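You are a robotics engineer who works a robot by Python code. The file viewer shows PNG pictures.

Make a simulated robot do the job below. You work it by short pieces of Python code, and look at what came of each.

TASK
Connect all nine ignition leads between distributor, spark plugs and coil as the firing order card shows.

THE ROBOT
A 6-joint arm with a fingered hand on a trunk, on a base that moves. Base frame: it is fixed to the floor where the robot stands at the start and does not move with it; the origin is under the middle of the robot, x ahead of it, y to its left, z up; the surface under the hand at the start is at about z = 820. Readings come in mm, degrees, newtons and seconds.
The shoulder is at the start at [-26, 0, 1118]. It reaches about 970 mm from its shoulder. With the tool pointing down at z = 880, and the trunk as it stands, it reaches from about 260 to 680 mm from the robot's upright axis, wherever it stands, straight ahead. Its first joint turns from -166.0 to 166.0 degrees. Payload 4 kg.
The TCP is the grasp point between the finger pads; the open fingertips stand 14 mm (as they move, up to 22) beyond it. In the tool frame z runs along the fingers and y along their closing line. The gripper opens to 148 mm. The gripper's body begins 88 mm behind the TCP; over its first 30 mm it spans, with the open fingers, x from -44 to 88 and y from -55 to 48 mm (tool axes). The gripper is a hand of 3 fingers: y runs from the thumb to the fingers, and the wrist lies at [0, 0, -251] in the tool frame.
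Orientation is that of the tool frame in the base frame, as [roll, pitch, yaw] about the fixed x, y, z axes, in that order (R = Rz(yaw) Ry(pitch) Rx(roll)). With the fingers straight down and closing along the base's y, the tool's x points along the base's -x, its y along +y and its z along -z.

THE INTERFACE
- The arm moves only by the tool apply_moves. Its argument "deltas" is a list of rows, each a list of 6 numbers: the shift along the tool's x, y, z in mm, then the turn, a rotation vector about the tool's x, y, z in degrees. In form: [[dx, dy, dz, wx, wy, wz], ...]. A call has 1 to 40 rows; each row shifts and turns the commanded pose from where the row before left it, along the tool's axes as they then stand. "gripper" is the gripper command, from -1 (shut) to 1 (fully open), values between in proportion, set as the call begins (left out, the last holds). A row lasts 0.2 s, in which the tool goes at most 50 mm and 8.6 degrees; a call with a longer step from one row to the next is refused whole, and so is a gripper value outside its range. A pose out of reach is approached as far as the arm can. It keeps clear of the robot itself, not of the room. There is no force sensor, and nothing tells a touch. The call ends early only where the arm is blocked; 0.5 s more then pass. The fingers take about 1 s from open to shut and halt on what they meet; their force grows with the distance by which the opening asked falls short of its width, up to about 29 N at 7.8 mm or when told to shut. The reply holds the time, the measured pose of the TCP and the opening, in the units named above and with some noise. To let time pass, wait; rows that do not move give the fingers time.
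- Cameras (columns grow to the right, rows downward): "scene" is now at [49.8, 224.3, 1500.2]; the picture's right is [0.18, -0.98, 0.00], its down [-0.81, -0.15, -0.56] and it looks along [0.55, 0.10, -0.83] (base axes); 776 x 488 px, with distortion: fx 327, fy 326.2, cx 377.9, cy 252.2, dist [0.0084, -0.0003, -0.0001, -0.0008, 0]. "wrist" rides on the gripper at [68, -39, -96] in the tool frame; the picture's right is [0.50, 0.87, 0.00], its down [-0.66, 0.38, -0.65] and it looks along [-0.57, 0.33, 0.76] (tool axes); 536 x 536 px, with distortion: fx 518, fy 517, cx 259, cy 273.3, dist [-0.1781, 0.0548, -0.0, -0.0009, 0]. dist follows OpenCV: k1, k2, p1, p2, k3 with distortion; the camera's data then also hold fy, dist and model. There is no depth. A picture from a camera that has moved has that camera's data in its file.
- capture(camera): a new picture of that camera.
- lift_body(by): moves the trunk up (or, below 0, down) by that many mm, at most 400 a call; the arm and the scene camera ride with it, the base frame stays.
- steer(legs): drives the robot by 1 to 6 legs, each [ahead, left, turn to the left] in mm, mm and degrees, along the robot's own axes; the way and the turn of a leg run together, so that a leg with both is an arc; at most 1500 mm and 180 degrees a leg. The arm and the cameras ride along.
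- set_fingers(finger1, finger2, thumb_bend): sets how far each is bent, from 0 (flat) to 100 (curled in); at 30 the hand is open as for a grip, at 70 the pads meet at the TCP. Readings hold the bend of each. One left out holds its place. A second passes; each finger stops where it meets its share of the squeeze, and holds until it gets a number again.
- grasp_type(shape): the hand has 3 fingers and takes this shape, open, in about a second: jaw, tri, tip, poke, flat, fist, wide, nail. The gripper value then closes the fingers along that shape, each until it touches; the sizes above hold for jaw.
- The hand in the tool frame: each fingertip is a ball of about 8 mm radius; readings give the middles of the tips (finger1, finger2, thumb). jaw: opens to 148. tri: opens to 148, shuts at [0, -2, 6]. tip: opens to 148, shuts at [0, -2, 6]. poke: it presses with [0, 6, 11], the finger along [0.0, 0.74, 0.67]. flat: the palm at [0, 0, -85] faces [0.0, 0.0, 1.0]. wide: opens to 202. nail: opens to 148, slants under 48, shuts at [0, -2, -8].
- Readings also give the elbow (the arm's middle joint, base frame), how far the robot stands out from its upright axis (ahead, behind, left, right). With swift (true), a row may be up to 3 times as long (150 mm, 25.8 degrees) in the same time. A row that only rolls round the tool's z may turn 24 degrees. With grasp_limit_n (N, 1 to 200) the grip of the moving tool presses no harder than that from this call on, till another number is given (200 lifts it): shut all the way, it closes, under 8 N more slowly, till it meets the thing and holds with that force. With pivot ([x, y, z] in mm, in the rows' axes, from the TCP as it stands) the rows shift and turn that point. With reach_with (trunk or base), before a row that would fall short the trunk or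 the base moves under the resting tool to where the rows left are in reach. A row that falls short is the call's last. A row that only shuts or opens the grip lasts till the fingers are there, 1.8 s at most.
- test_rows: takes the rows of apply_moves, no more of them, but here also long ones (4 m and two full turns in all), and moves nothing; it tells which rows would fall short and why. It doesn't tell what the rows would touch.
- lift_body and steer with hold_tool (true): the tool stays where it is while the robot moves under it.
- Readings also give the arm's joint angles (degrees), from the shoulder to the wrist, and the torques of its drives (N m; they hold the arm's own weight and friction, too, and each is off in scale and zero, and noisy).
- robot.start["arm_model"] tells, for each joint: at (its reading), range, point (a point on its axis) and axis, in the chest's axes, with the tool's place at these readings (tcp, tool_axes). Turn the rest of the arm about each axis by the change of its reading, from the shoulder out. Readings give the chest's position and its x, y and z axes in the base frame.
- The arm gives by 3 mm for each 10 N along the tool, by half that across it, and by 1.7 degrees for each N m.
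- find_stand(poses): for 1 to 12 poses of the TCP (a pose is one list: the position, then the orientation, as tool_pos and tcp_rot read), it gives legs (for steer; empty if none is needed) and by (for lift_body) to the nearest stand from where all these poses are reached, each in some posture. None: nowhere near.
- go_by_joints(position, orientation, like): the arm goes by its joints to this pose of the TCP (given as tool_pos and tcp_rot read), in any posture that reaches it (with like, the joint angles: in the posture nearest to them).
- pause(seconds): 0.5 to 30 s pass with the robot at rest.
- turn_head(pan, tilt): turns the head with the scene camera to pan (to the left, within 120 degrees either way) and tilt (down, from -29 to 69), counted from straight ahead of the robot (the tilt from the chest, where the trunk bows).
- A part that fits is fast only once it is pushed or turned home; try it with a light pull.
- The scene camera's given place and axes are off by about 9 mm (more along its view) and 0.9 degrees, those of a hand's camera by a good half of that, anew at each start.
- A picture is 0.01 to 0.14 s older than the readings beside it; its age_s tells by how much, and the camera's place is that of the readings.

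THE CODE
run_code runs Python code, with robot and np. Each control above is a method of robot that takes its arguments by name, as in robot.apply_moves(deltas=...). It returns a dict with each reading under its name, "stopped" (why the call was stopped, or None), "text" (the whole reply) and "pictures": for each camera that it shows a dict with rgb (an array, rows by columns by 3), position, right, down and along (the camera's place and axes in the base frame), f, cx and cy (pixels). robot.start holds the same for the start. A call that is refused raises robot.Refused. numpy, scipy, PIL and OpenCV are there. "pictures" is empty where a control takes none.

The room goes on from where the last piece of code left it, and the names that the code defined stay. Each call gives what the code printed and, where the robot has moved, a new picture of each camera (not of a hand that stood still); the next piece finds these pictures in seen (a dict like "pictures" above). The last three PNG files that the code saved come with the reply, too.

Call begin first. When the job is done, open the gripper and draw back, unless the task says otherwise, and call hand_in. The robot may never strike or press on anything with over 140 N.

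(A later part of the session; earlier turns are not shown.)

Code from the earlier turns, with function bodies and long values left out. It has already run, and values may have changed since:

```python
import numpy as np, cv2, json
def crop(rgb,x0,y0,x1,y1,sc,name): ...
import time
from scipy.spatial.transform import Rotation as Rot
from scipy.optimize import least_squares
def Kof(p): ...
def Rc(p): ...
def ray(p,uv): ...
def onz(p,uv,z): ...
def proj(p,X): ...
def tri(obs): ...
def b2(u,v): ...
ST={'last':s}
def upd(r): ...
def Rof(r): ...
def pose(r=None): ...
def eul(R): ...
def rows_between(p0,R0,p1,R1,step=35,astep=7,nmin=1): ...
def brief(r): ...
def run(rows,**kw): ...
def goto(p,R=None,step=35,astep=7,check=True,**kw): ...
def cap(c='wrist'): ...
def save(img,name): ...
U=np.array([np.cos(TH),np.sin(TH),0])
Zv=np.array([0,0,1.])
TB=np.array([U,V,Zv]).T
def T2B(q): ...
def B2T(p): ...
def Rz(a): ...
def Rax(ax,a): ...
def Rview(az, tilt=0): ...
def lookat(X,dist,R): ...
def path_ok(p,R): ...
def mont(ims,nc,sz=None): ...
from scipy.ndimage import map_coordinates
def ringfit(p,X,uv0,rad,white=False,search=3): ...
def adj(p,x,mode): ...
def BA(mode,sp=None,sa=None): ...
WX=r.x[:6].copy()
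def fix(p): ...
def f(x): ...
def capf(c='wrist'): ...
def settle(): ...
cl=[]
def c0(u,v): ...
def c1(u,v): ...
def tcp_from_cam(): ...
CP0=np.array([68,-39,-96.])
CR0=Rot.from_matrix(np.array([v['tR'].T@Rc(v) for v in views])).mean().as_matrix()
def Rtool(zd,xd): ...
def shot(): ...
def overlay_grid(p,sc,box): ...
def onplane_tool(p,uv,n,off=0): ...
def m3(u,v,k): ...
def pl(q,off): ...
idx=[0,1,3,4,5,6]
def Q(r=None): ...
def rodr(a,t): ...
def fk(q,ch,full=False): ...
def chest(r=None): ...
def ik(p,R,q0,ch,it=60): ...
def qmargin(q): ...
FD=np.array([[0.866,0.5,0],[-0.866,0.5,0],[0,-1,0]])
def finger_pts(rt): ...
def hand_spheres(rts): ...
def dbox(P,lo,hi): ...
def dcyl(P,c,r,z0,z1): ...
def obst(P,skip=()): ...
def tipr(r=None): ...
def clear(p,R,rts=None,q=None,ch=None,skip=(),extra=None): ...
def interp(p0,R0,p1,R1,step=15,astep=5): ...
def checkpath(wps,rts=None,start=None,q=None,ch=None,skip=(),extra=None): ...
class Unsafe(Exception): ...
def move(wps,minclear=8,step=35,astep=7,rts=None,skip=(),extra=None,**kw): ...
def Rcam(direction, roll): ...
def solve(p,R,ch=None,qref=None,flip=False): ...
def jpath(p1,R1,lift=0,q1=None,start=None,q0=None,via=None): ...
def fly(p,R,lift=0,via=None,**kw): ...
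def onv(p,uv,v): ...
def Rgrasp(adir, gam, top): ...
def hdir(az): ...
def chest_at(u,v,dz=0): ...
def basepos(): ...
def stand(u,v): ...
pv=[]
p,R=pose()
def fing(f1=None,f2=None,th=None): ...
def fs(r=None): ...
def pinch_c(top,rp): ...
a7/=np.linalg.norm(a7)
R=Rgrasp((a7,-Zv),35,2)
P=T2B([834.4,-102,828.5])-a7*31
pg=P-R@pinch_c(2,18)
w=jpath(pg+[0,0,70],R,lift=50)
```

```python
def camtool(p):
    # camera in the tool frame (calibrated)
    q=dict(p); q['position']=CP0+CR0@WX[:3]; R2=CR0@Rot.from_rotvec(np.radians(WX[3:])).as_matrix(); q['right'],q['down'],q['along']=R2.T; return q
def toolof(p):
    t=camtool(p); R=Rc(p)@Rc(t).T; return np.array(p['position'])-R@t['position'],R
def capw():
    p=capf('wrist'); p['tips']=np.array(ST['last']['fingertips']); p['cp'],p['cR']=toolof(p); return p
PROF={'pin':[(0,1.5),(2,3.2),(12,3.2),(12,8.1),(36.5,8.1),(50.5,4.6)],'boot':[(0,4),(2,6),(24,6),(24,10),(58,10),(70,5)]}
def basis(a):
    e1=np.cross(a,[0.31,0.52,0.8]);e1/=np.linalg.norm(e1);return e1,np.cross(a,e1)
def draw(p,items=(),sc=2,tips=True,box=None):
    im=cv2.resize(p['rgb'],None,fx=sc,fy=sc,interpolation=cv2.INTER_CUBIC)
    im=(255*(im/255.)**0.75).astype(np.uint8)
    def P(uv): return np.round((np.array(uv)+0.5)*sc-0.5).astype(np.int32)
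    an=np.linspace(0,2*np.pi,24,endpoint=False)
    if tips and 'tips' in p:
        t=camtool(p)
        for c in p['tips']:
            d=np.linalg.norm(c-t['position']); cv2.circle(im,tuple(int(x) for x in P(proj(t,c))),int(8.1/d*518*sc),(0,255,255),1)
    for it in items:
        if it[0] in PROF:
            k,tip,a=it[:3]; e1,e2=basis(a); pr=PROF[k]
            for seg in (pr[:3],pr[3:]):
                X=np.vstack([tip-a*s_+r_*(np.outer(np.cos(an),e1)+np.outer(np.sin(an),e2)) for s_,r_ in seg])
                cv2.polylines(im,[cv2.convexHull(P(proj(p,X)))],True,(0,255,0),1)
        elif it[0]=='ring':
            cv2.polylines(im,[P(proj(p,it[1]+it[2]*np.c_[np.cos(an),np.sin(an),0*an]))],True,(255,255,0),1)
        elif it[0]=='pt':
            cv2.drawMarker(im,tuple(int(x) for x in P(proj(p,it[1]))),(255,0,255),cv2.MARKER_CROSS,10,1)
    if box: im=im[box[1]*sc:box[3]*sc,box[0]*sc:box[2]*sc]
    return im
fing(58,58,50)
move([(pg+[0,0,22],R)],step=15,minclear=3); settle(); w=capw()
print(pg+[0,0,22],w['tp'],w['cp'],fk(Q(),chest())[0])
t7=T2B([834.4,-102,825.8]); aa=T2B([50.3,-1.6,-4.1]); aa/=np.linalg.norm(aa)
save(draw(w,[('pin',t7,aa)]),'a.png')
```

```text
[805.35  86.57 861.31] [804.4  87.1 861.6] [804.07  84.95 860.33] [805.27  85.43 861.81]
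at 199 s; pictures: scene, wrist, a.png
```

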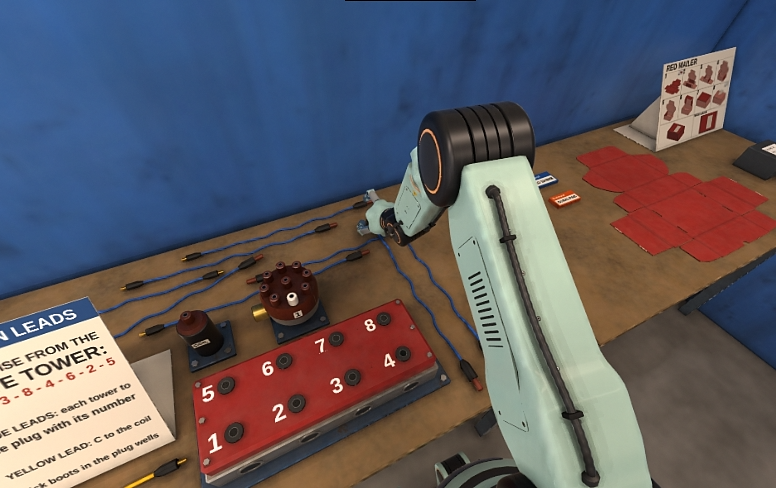

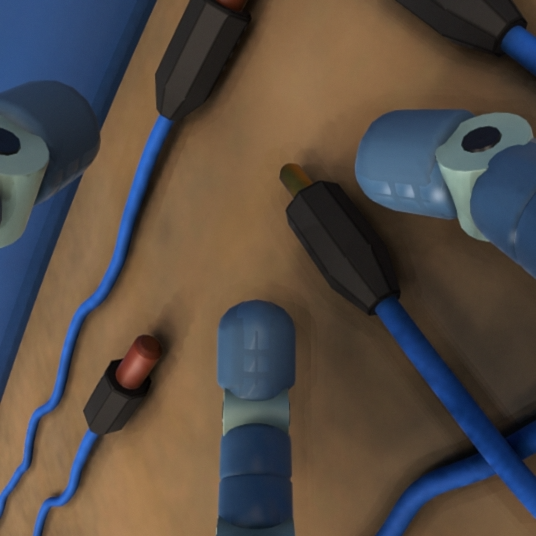

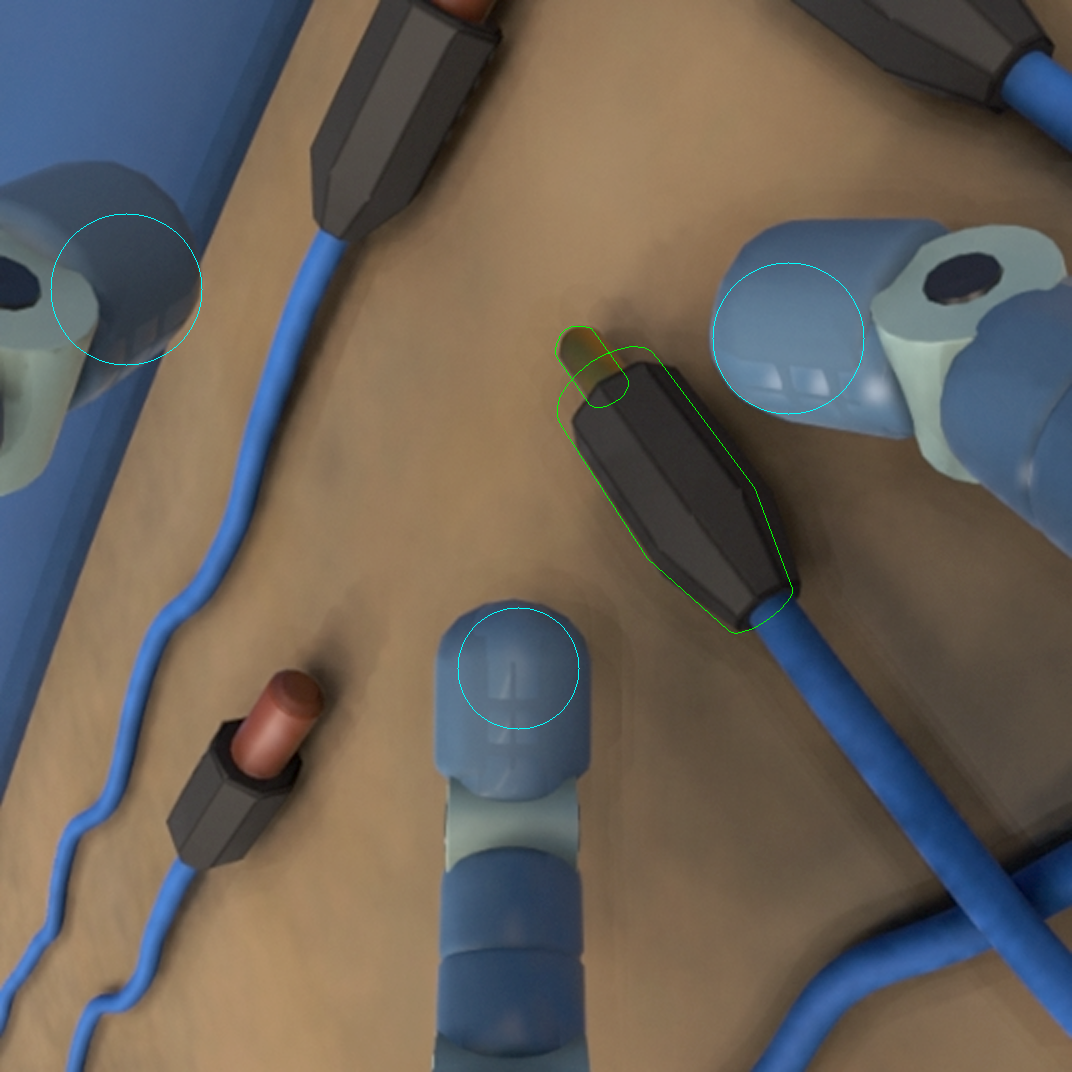

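```python
def rel(dp,n=None,dR=None,pivot=None,step=10,**kw):
    p0,R0=pose(); dp=np.array(dp,float); R1=R0 if dR is None else dR@R0
    p1=p0+dp
    if pivot is not None and dR is not None: p1=pivot+dR@(p0-pivot)+dp
    rows=rows_between(p0,R0,p1,R1,step,4,n or 1)
    r=run(rows,**kw)
    if 'out of reach' in r['text'] or r['stopped']: print(r['text']); raise Unsafe('fell short')
    return r
def tq(r=None): return np.array((r or ST['last'])['joint torques'])[idx]
def fkp(): return fk(Q(),chest())[0]
def st():
    r=ST['last']; t=np.array(r['fingertips']); p,R=fk(Q(),chest())
    print('fk',B2T(p),'tipz',(t@R.T+p)[:,2],'tq',tq(),end=' '); fs()
fing(61.5,61.5,52)
d=pg-w['cp']; rel([d[0],d[1],-12]); settle(); st()
for k in range(6):
    rel([0,0,-1.5]); settle(); st()
w=capw(); save(draw(w,[('pin',t7,aa)]),'a.png'); print(w['cp']-pg)
```

```text
fk [804.83 -98.81 849.78] tipz [835.36 836.69 880.16] tq [  1.04 -22.08  -5.74   0.06   0.92  -0.02] bend [61.0, 61.0, 52.0] r [24.79 24.22 41.3 ] z [6.3 5.8 6.1] side [0.93 0.24 0.2 ] gap 43.2
fk [804.63 -98.88 848.9 ] tipz [834.49 835.81 879.29] tq [  1.   -22.13  -5.69   0.07   0.92  -0.04] bend [61.0, 61.0, 52.0] r [24.79 24.22 41.3 ] z [6.3 5.8 6.1] side [0.93 0.24 0.2 ] gap 43.2
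fk [ 805.53 -100.28  846.54] tipz [832.15 833.43 876.93] tq [  0.94 -22.23  -5.65   0.08   0.94  -0.04] bend [61.0, 61.0, 52.0] r [24.79 24.22 41.3 ] z [6.3 5.8 6.1] side [0.93 0.24 0.2 ] gap 43.2
fk [805.81 -99.13 845.04] tipz [830.65 831.93 875.43] tq [  0.93 -22.14  -5.76   0.06   0.91  -0.03] bend [61.0, 61.0, 52.0] r [24.79 24.22 41.3 ] z [6.3 5.8 6.1] side [0.93 0.24 0.2 ] gap 43.2
fk [805.89 -99.27 843.57] tipz [829.18 830.45 873.97] tq [  1.06 -22.19  -5.68   0.06   0.93  -0.05] bend [61.0, 61.0, 52.0] r [24.79 24.22 41.3 ] z [6.3 5.8 6.1] side [0.93 0.24 0.2 ] gap 43.2
fk [805.11 -99.25 841.5 ] tipz [828.19 828.39 871.86] tq [  0.66 -20.28  -4.94  -0.04   0.49  -0.02] bend [61.0, 61.0, 52.0] r [24.76 24.22 41.3 ] z [6.  5.8 6.1] side [-0.32  0.24  0.2 ] gap 42.5
fk [805.96 -99.29 842.7 ] tipz [830.2  829.59 873.15] tq [  1.05 -19.05  -3.75  -0.04   0.02  -0.04] bend [61.0, 61.0, 52.0] r [24.05 24.47 41.3 ] z [4.8 5.1 6.1] side [-0.14 -0.19  0.2 ] gap 42.7
[1.   0.19 0.43]
at 208 s; pictures: scene, wrist, a.png
```

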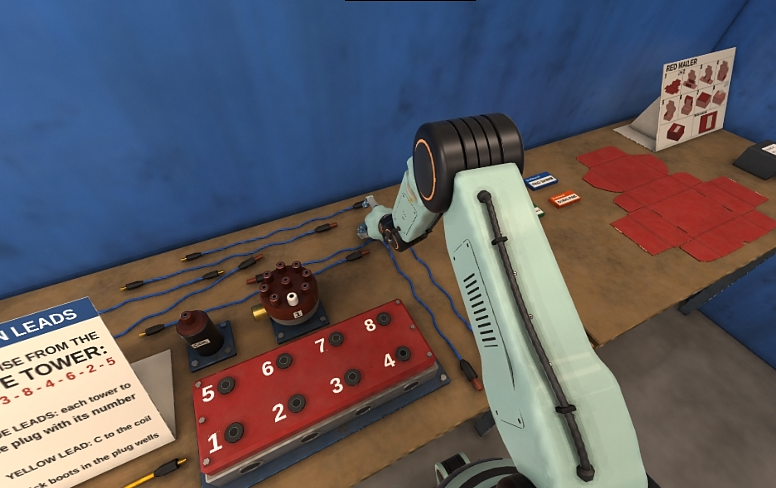

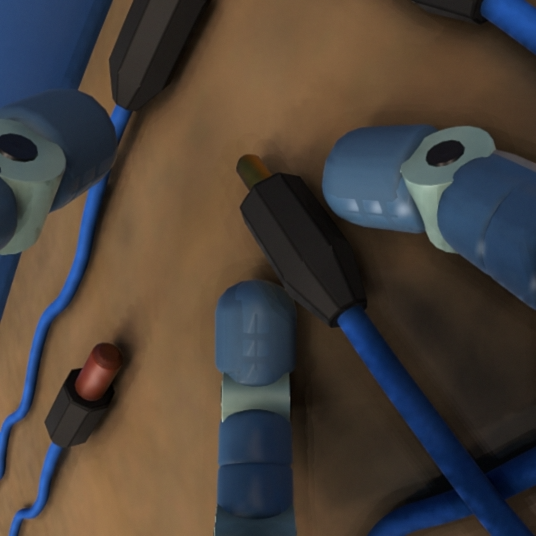

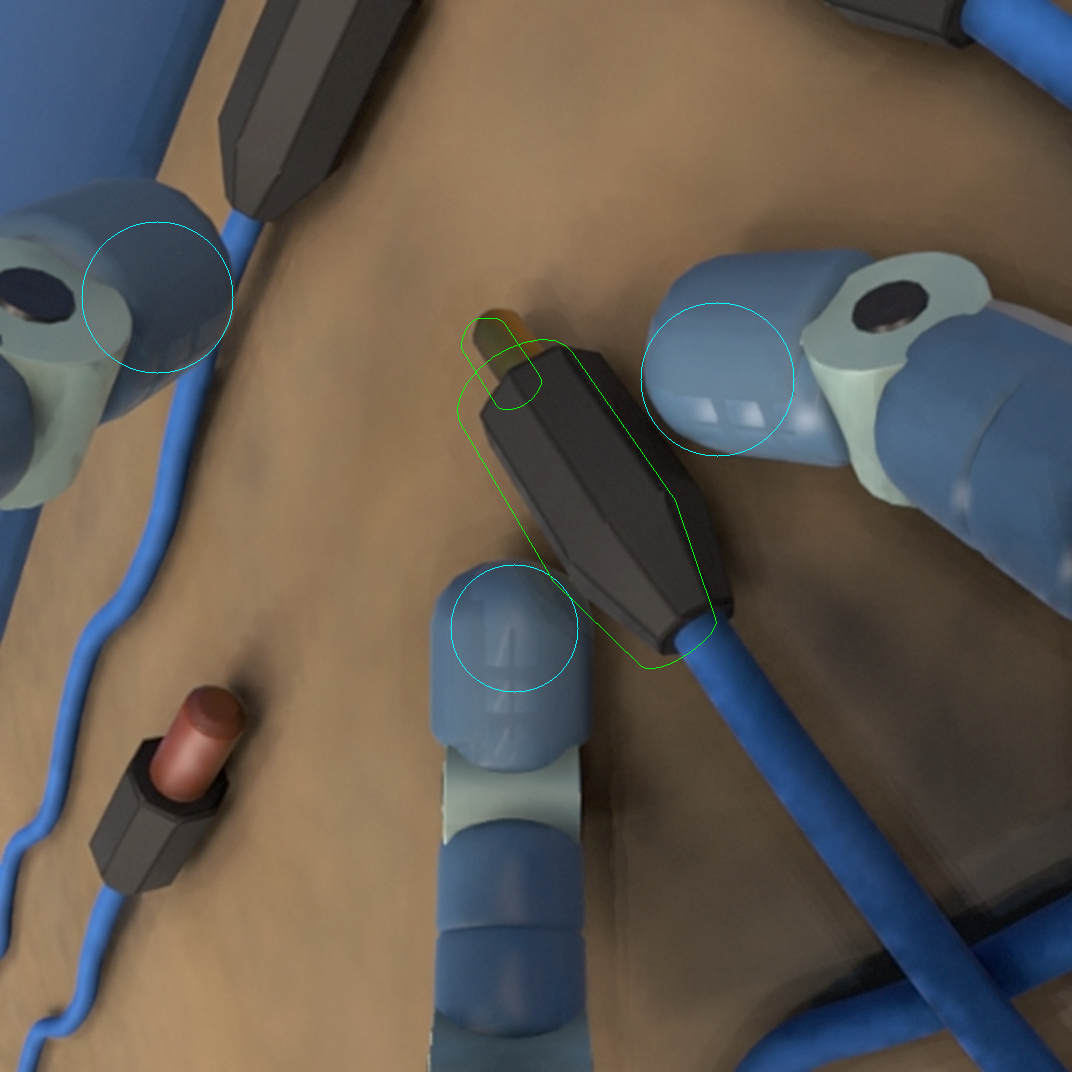

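```python
fing(64,64); st()
rel([0,0,-1.5]); settle(); st()
fing(72,72); settle(); st()
w=capw(); save(draw(w,[('pin',t7,aa)]),'a.png'); print(ST['last']['text'])
```

```text
fk [805.56 -99.24 841.42] tipz [828.56 829.61 871.82] tq [  0.97 -20.56  -4.13  -0.06   0.32  -0.04] bend [63.0, 62.0, 52.0] r [21.87 22.78 41.3 ] z [5.7 3.  6.1] side [ 0.88 -1.05  0.2 ] gap 41.4
fk [806.02 -99.57 840.25] tipz [829.68 829.07 870.66] tq [  0.39 -19.6   -4.61  -0.09   0.41  -0.01] bend [67.0, 62.0, 52.0] r [12.71 22.72 41.3 ] z [5.9 6.7 6.1] side [2.82 2.84 0.2 ] gap 36.6
fk [ 805.62 -101.    840.33] tipz [829.83 828.99 870.8 ] tq [ -0.53 -19.95  -4.49  -0.24   0.48  -0.05] bend [65.0, 65.0, 52.0] r [15.66 16.   41.3 ] z [8.5 8.2 6.1] side [-1.07 -0.11  0.2 ] gap 34.7
time: 212.4
tool_pos: [805.1, 86.9, 839.5]
tcp_rot: [-124.8, -0.1, -78.8]
finger_gap: 34.7
shape: fingers
bend: [65.0, 65.0, 52.0]
fingertips: [[14.1, 6.9, 8.5], [-13.8, 8.1, 8.2], [0.2, -41.3, 6.1]]
joint angles: [12.3, 51.1, 0.0, 95.4, 161.6, 30.7, 11.5]
joint torques: [-0.53, -19.95, -0.19, -4.49, -0.24, 0.48, -0.05]
elbow: [421.6, 51.0, 1277.6]
trunk travel left (down, up): [-267.0, 49.0]
robot x, y, heading: [105.6, 50.1, 13.3]
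stands out: [730.0, 283.0, 356.0, 260.0]
chest position: [52.0, 33.8, 1121.7]
chest axes: [[0.9637, 0.2278, -0.1395], [-0.23, 0.9732, 0.0001], [0.1358, 0.032, 0.9902]]
head pan, tilt: [-25.0, 50.0]
at 212 s; pictures: scene, wrist, a.png
```

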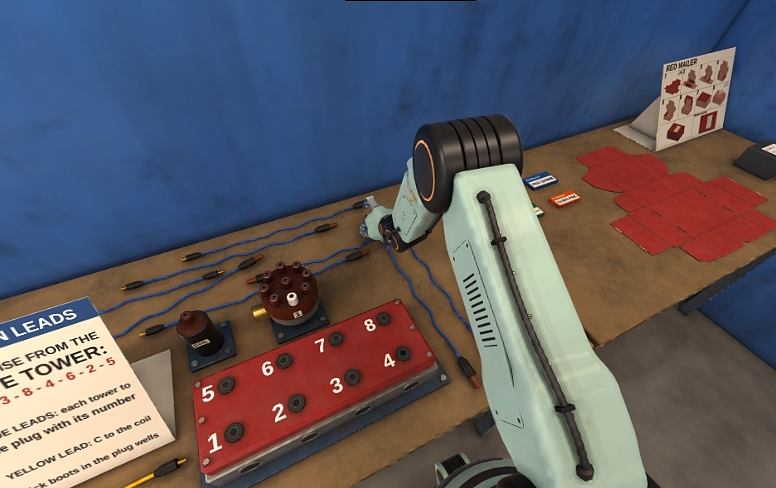

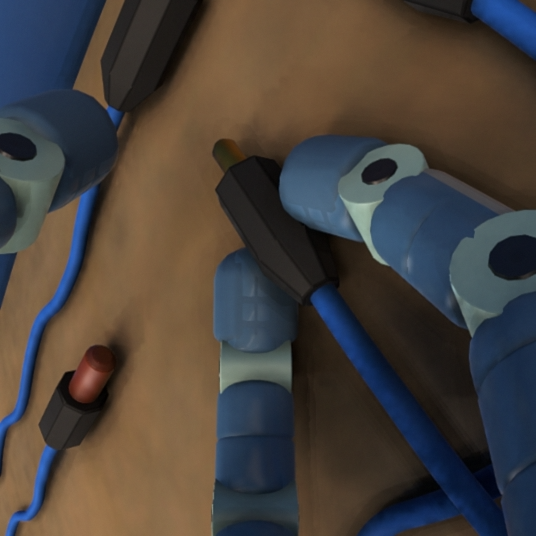

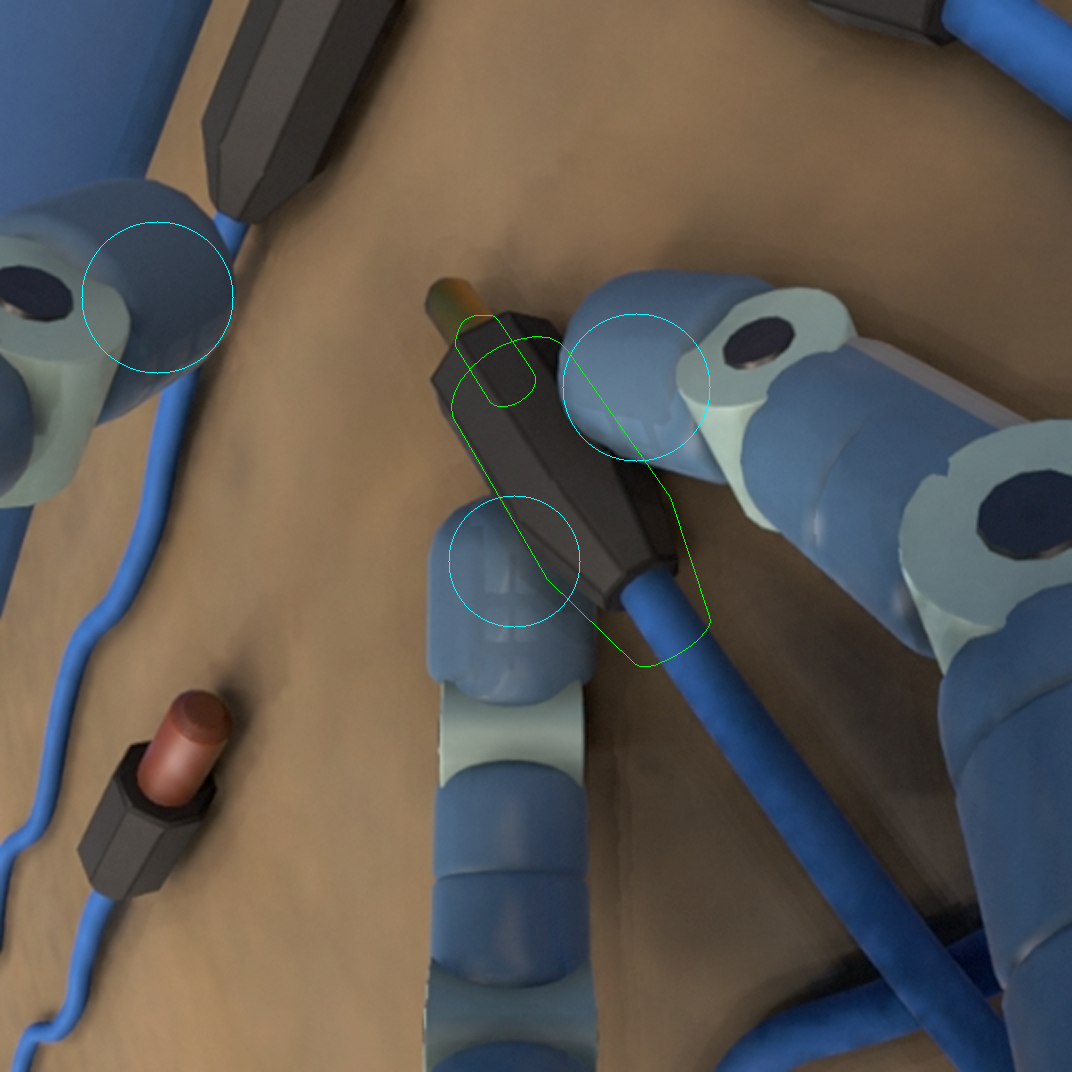

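```python
wa=w
rel([0,0,10],n=3); settle(); st(); wb=capw()
rel([0,0,40],n=5); settle(); st(); wc=capw()
save(mont([draw(x,box=(130,90,430,390),sc=2) for x in (wa,wb,wc)],3),'a.png')
```

```text
fk [ 806.23 -100.44  847.75] tipz [836.44 835.93 878.13] tq [  0.97 -22.07  -5.95   0.11   0.98  -0.05] bend [65.0, 64.0, 52.0] r [14.98 16.41 41.3 ] z [8.6 7.6 6.1] side [ 0.35 -1.03  0.2 ] gap 35.5
fk [805.37 -99.88 888.18] tipz [876.87 876.36 918.55] tq [  0.95 -21.6   -6.37   0.12   1.02  -0.04] bend [65.0, 64.0, 52.0] r [14.98 16.41 41.3 ] z [8.6 7.6 6.1] side [ 0.35 -1.03  0.2 ] gap 36.2
at 216 s; pictures: scene, wrist, a.png
```

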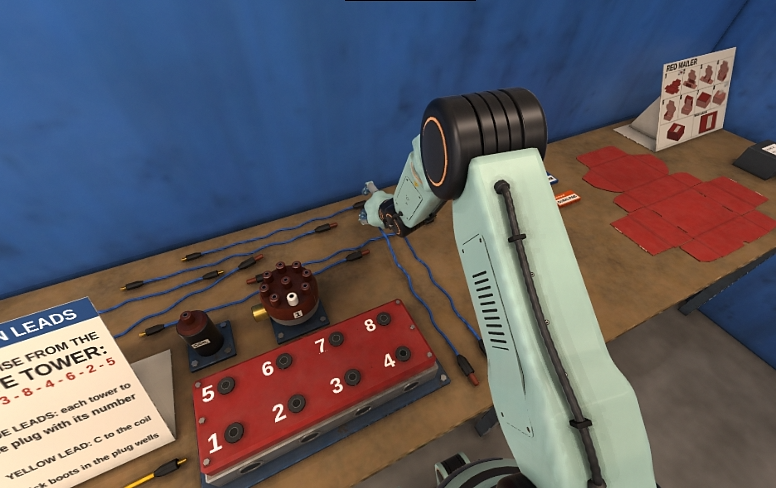

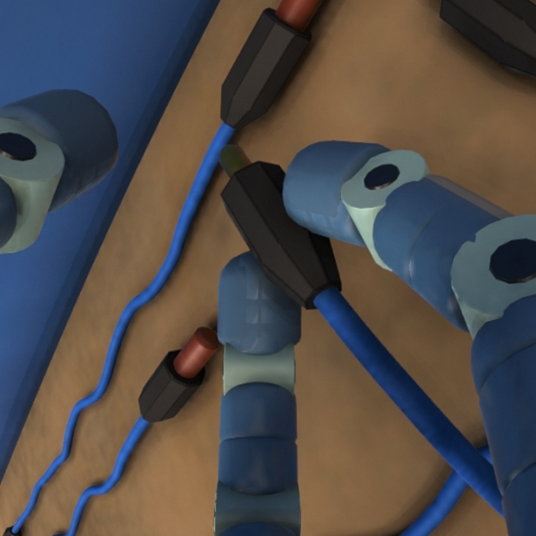

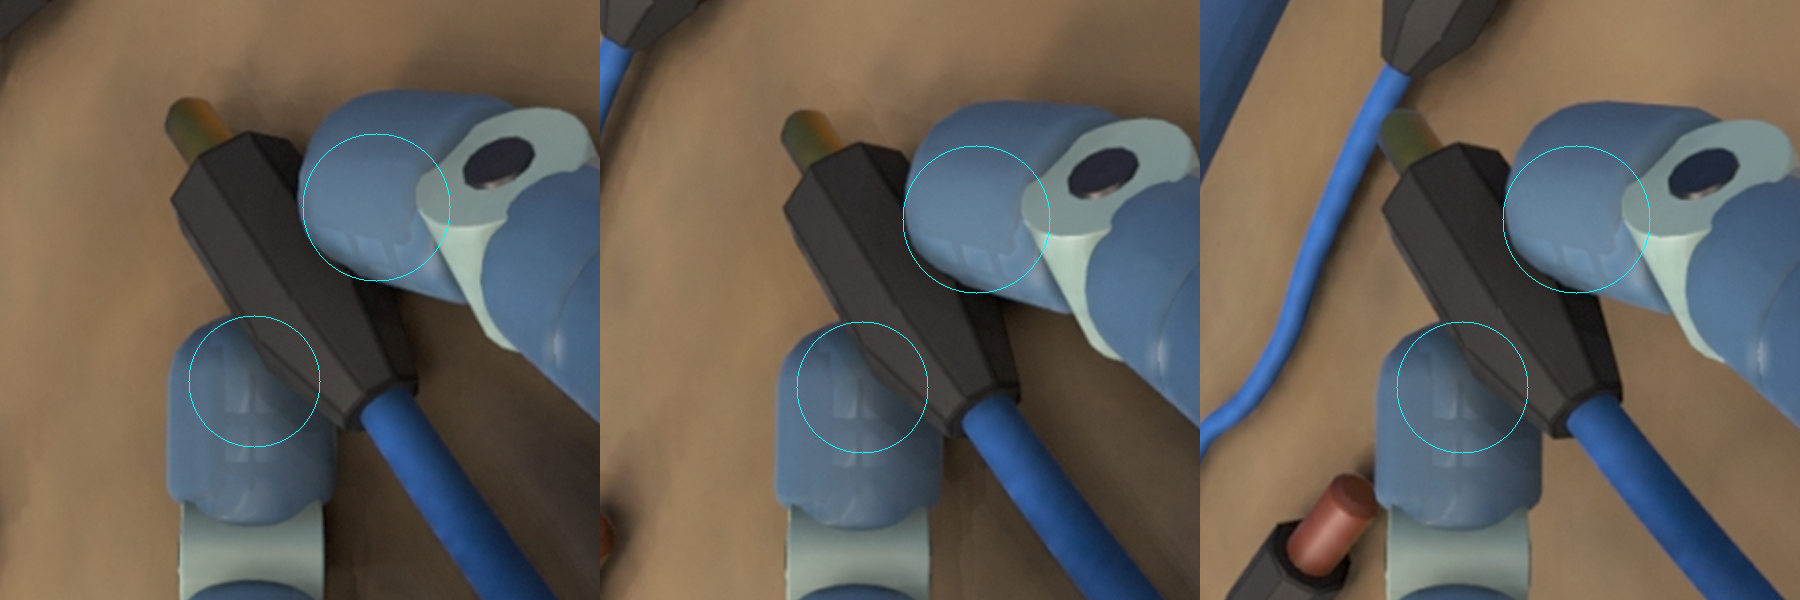

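```python
from scipy.spatial import ConvexHull
DIM={'pin':dict(Lp=14,rp=3.2,Lb=38,R=7.6,Lt=52,Rr=4.5),'boot':dict(Lp=24,rp=6,Lb=58,R=9.8,Lt=70,Rr=5)}
def fproj(p,X):
    Xc=(X-p['position'])@Rc(p); x=Xc[:,:2]/Xc[:,2:]; r2=(x**2).sum(1,keepdims=True); k=p['dist']
    xd=x*(1+k[0]*r2+k[1]*r2**2)+np.c_[2*k[2]*x[:,0]*x[:,1]+k[3]*(r2[:,0]+2*x[:,0]**2),k[2]*(r2[:,0]+2*x[:,1]**2)+2*k[3]*x[:,0]*x[:,1]]
    return xd*[p['f'],p['fy']]+[p['cx'],p['cy']]
def frame(a,ref=None):
    a=a/np.linalg.norm(a); ref=Zv if ref is None else ref
    e1=ref-a*(a@ref); e1/=np.linalg.norm(e1); return np.array([e1,np.cross(a,e1),a]).T
AN8=np.radians(22.5+45*np.arange(8)); AN20=np.radians(18*np.arange(20))
def bverts(d): return np.vstack([np.c_[r*np.cos(AN8),r*np.sin(AN8),-s_+0*AN8] for s_,r in ((d['Lp'],d['R']),(d['Lb'],d['R']),(d['Lt'],d['Rr']))])
def pverts(d):
    c=d.get('ch',1.6); return np.vstack([np.c_[r*np.cos(AN20),r*np.sin(AN20),-s_+0*AN20] for s_,r in ((0,d['rp']-c),(c,d['rp']),(d['Lp'],d['rp']))])
def feat(p):
    if 'feat' not in p:
        c=cv2.GaussianBlur(p['rgb'].astype(np.float32),(0,0),0.6); p['feat']=c
    return p['feat']
def samples(p,tip,M,Vv,sp=4):
    uv=fproj(p,Vv@M.T+tip); h=ConvexHull(uv).vertices; out=[]
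    for i,j in zip(h,np.roll(h,-1)):
        L=np.linalg.norm(uv[j]-uv[i]); n=int(round(L/sp))
        if n==0 and L>1.0: n=1
        t=(uv[j]-uv[i])/(L+1e-9)
        for k in range(n): out.append((i,j,(k+.5)/n,t[1],-t[0]))
    o=np.array(out); return o[:,0].astype(int),o[:,1].astype(int),o[:,2:3],o[:,3:5],uv[h]
def prof(p,uv,nn,w):
    c=feat(p); ss=np.arange(-w-2,w+2.01,0.5); X=uv[:,None,:]+ss[None,:,None]*nn[:,None,:]
    return ss,np.stack([map_coordinates(c[:,:,k],[X[:,:,1],X[:,:,0]],order=1,mode='nearest') for k in range(3)],-1)
def isbody(C):
    mx=C.max(-1);mn=C.min(-1); return np.clip((0.30-(mx-mn)/(mx+6))/0.1,0,1)*np.clip((125-mx)/20,0,1)*np.clip((C[...,0]-C[...,2]+7)/4,0,1)
def occl(p,X):
    # True where a finger is in front of point X
    if 'tips' not in p: return np.zeros(len(X),bool)
    Xt=(X-p['cp'])@p['cR']; o=camtool(p)['position']; S=hand_spheres(np.sum(p['tips']*FD,1))[:24].copy(); S[:,3]+=1.0
    d=Xt-o; L=np.linalg.norm(d,axis=1); d/=L[:,None]; v=S[:,:3]-o; t=d@v.T; dist2=(v**2).sum(1)[None]-t**2
    return ((dist2<S[:,3]**2)&(t<L[:,None]+2)).any(1)
def measure(p,tip,M,d,w,kind):
    res=[]
    for part,Vv in (('b',bverts(d)),('p',pverts(d))):
        i,j,t,nn,hull=samples(p,tip,M,Vv); Xl=Vv[i]*(1-t)+Vv[j]*t; X=Xl@M.T+tip; uv=fproj(p,X)
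        ss,C=prof(p,uv,nn,w); ok=(uv>3).all(1)&(uv<np.array(p['rgb'].shape[1::-1])-4).all(1)&~occl(p,X)
        G=np.linalg.norm(C[:,4:]-C[:,:-4],axis=-1); sm=ss[2:-2]
        if part=='b':
            bh=hull; B=isbody(C); Bi=B[:,:-4]; Bo=B[:,4:]
            Bo2=np.c_[Bo[:,2:],Bo[:,-1:],Bo[:,-1:]]; Bi2=np.c_[Bi[:,:1],Bi[:,:1],Bi[:,:-2]]
            S=G*np.maximum(Bi,Bi2)*(1-0.9*np.minimum(Bo,Bo2))
        else:
            ok&=np.array([cv2.pointPolygonTest(bh.astype(np.float32),(float(a),float(b)),True)<-3 for a,b in uv]); S=G*(C[:,:-4,0]>C[:,:-4,2]+4)
        S=S*np.exp(-0.5*(sm/(w*0.9))**2); k=S.argmax(1); ar=np.arange(len(k)); ok&=(S[ar,k]>7)&(k>0)&(k<S.shape[1]-1)
        for _ in range(2):
            k=np.clip(k,1,S.shape[1]-2); k=k+np.stack([G[ar,k-1],G[ar,k],G[ar,k+1]],1).argmax(1)-1
        k=np.clip(k,1,S.shape[1]-2); y0,y1,y2=G[ar,k-1],G[ar,k],G[ar,k+1]; off=sm[k]+0.5*np.clip(0.5*(y0-y2)/(y0-2*y1+y2-1e-6),-.5,.5)
        res.append((part,i[ok],j[ok],t[ok],nn[ok],(uv+nn*off[:,None])[ok],len(ok)))
    return res
def resid(p,tip,M,d,ms):
    out=[]
    for part,i,j,t,nn,tg,_ in ms:
        if len(i)==0: continue
        Vv=bverts(d) if part=='b' else pverts(d)
        out.append(((fproj(p,(Vv[i]*(1-t)+Vv[j]*t)@M.T+tip)-tg)*nn).sum(1)*(1 if part=='b' else 0.7))
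    return np.concatenate(out) if out else np.zeros(0)
def fitconn(ps,kind,tip,M,prior=None,free=(),ws=(10,7,5,3,2.5,2),d=None,camfree=0):
    d=dict(d or DIM[kind]); tip=np.array(tip,float); cs=np.zeros((len(ps),3)); mid=np.array([0,0,-d['Lt']*0.55])
    for w in ws:
        ms=[measure(p,tip+c,M,d,w,kind) for p,c in zip(ps,cs)]
        def un(x):
            M2=M@Rot.from_rotvec(np.radians(x[3:6])).as_matrix(); d2=dict(d); 
            for k,n in enumerate(free): d2[n]=d[n]+x[6+k]
            return tip+x[:3]+M@mid-M2@mid,M2,d2,cs+(x[6+len(free):].reshape(-1,3) if camfree else 0)
        def f(x):
            t2,M2,d2,c2=un(x); r=np.concatenate([resid(p,t2+c,M2,d2,m) for p,m,c in zip(ps,ms,c2)]); sc=max(0.5,w/4)
            r=np.sign(r)*np.sqrt(np.log1p((r/sc)**2))*sc
            return np.r_[r,x[:3]*0.03,x[3:6]*0.02,x[6:6+len(free)]*0.3,(prior(t2,M2) if prior else []),(c2.ravel()/camfree if camfree else [])]
        r=least_squares(f,np.zeros(6+len(free)+(3*len(ps) if camfree else 0)),diff_step=None,max_nfev=25); tip,M,d,cs=un(r.x)
    rr=np.concatenate([resid(p,tip+c,M,d,m) for p,m,c in zip(ps,ms,cs)])
    return dict(kind=kind,tip=tip,M=M,a=M[:,2],d=d,cs=cs,n=len(rr),inl=int((np.abs(rr)<0.8).sum()),rms=float(np.sqrt(np.mean(np.minimum(rr**2,4)))) if len(rr) else 9,ms=ms)
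def drawfit(p,F,sc=3,pad=25,c=0,k=None,extra=()):
    im=draw(p,extra,sc=sc,tips=False); allp=[]
    for Vv in (bverts(F['d']),pverts(F['d'])):
        uv=fproj(p,Vv@F['M'].T+F['tip']+c); allp.append(uv); h=uv[ConvexHull(uv).vertices]
        cv2.polylines(im,[np.round(((h+.5)*sc-.5)*16).astype(np.int32)],True,(0,255,0),1,cv2.LINE_AA,4)
    if k is not None:
        for m in F['ms'][k]:
            for q in m[5]: cv2.circle(im,tuple(int(x) for x in (q+.5)*sc),1,(255,0,0),-1)
    uv=np.vstack(allp); ce=(uv.min(0)+uv.max(0))/2; hw=max(60,(uv.max(0)-uv.min(0)).max()/2+pad)
    M=np.array([[1,0,-(ce[0]-hw)*sc],[0,1,-(ce[1]-hw)*sc]]).round(); im=cv2.warpAffine(im,M,(int(2*hw*sc),)*2)
    return cv2.resize(im,(600,600),interpolation=cv2.INTER_AREA if im.shape[0]>600 else cv2.INTER_CUBIC)
t0=time.time(); ims=[]
for tp,aa_ in [(t7,aa),(T2B([854.6,-164.1,826.75]),T2B([50,-.7,0]))]:
    F=fitconn(pv,'pin',tp,frame(aa_),free=('Lp','rp','Lb','R','Lt','Rr'),camfree=0.7); print(B2T(F['tip']),B2T(F['a']),F['d'],F['n'],F['inl'],F['rms'],F['cs'])
    ims+=[drawfit(p,F,c=F['cs'][k],k=k) for k,p in enumerate(pv)]
save(mont(ims,3),'a.png'); print(time.time()-t0)
```

```text
[ 833.94 -102.54  825.13] [ 1.   -0.02 -0.08] {'Lp': np.float64(14.714507150937731), 'rp': np.float64(3.4655349100821633), 'Lb': np.float64(38.26150100254975), 'R': np.float64(8.800462853559843), 'Lt': np.float64(48.47730029088588), 'Rr': np.float64(5.474784278435115)} 194 168 0.6262502843814316 [[-0.46  0.01 -0.65]
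 [ 0.37 -0.13  0.04]
 [ 0.09  0.13  0.61]]
[ 853.85 -164.27  826.35] [ 1.   -0.01 -0.  ] {'Lp': np.float64(14.775965333548173), 'rp': np.float64(3.4454197019932766), 'Lb': np.float64(38.542567233653635), 'R': np.float64(8.78610130498169), 'Lt': np.float64(47.97132715587605), 'Rr': np.float64(5.662115220153871)} 177 165 0.5278397468715876 [[-0.43 -0.26 -0.67]
 [ 0.2  -0.04  0.28]
 [ 0.23  0.31  0.39]]
12.448174953460693
at 216 s; pictures: a.png
```

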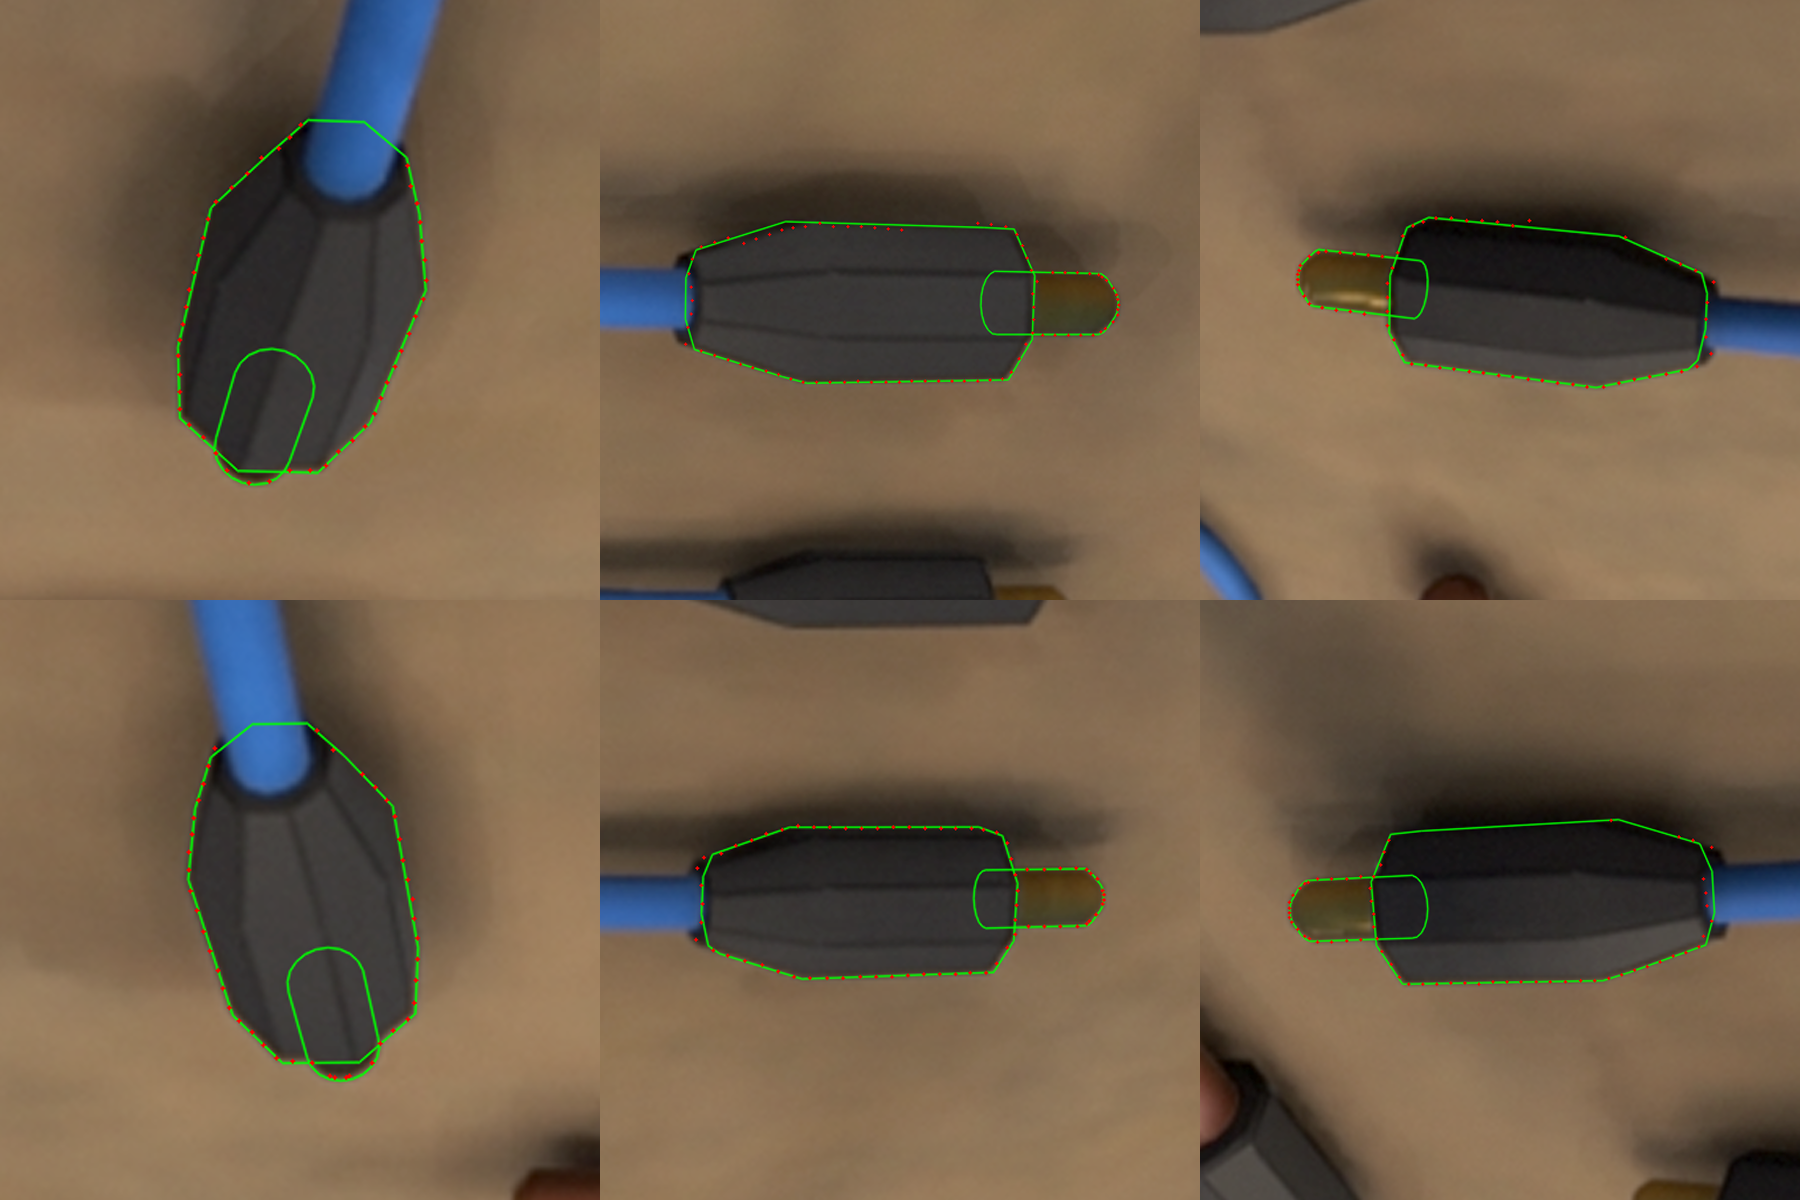

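```python
_measure=measure
def measure(p,tip,M,d,w,kind):
    res=_measure(p,tip,M,d,w,kind); part,i,j,t,nn,tg,n=res[0]
    c=fproj(p,np.array([tip-M[:,2]*d['Lt'],tip-M[:,2]*(d['Lt']+10)])); rad=3.6*p['f']/np.linalg.norm(tip-M[:,2]*d['Lt']-p['position'])
    e=c[1]-c[0]; k=np.clip((tg-c[0])@e/(e@e),0,3); ok=np.linalg.norm(tg-c[0]-k[:,None]*e,axis=1)>rad
    res[0]=(part,i[ok],j[ok],t[ok],nn[ok],tg[ok],n); return res
DIM['pin']=dict(Lp=15,rp=3.5,Lb=39,R=8.7,Lt=51,Rr=4.9)
ims=[]
F=fitconn(pv,'pin',T2B([854.2,-164.2,826.4]),frame(T2B([50,-.7,0])),free=('Lp','rp','Lb','R','Lt','Rr'),camfree=0.7); print(B2T(F['tip']),B2T(F['a']),{k:round(float(v),2) for k,v in F['d'].items()},F['n'],F['inl'],F['rms'])
ims+=[drawfit(pv[1],F,c=F['cs'][1],k=1)]
for tp in ([275.7,-97.8,827.5],[295.4,-161.4,828]):
    F=fitconn(cl,'boot',T2B(tp),frame(-U),free=('Lp','rp','Lb','R','Lt','Rr'),camfree=0.7); print(B2T(F['tip']),B2T(F['a']),{k:round(float(v),2) for k,v in F['d'].items()},F['n'],F['inl'],F['rms'])
ims+=[drawfit(p,F,c=F['cs'][k],k=k) for k,p in enumerate(cl)]
for x in (wa,wb,wc):
    at=np.array([0,-np.sin(np.radians(33)),np.cos(np.radians(33))]); tt=np.array([0,6,8])+at*33
    F=fitconn([x],'pin',x['cp']+x['cR']@tt,x['cR']@frame(at,np.array([1.,0,0])),ws=(16,12,8,5,3,2.5,2)); 
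    print(x['cR'].T@(F['tip']-x['cp']),x['cR'].T@F['M'],F['n'],F['inl'],F['rms']); ims.append(drawfit(x,F,k=0))
save(mont(ims,3),'a.png')
```

```text
[ 853.85 -164.35  826.38] [ 1.   -0.01 -0.  ] {'Lp': 14.76, 'rp': 3.44, 'Lb': 38.6, 'R': 8.79, 'Lt': 50.31, 'Rr': 4.8} 172 168 0.34391068348489606
[275.5  -97.68 825.98] [-1.    0.01 -0.  ] {'Lp': 25.39, 'rp': 5.98, 'Lb': 56.55, 'R': 10.65, 'Lt': 70.01, 'Rr': 4.06} 218 206 0.4403707904459337
[ 295.42 -161.92  826.84] [-1.    0.01  0.01] {'Lp': 26.75, 'rp': 5.85, 'Lb': 56.55, 'R': 10.64, 'Lt': 68.76, 'Rr': 4.79} 182 166 0.4641584032967508
[ -0.55 -10.73  38.45] [[ 1.   -0.07 -0.02]
 [ 0.05  0.85 -0.52]
 [ 0.05  0.52  0.85]] 79 73 0.38749113215019004
[-1.77 -7.54 39.69] [[ 1.   -0.06 -0.03]
 [ 0.04  0.88 -0.47]
 [ 0.05  0.47  0.88]] 75 71 0.466632779040671
[  1.27 -12.61  38.2 ] [[ 0.98 -0.1   0.14]
 [ 0.17  0.71 -0.68]
 [-0.03  0.69  0.72]] 63 48 0.8227199498094042
at 216 s; pictures: a.png
```

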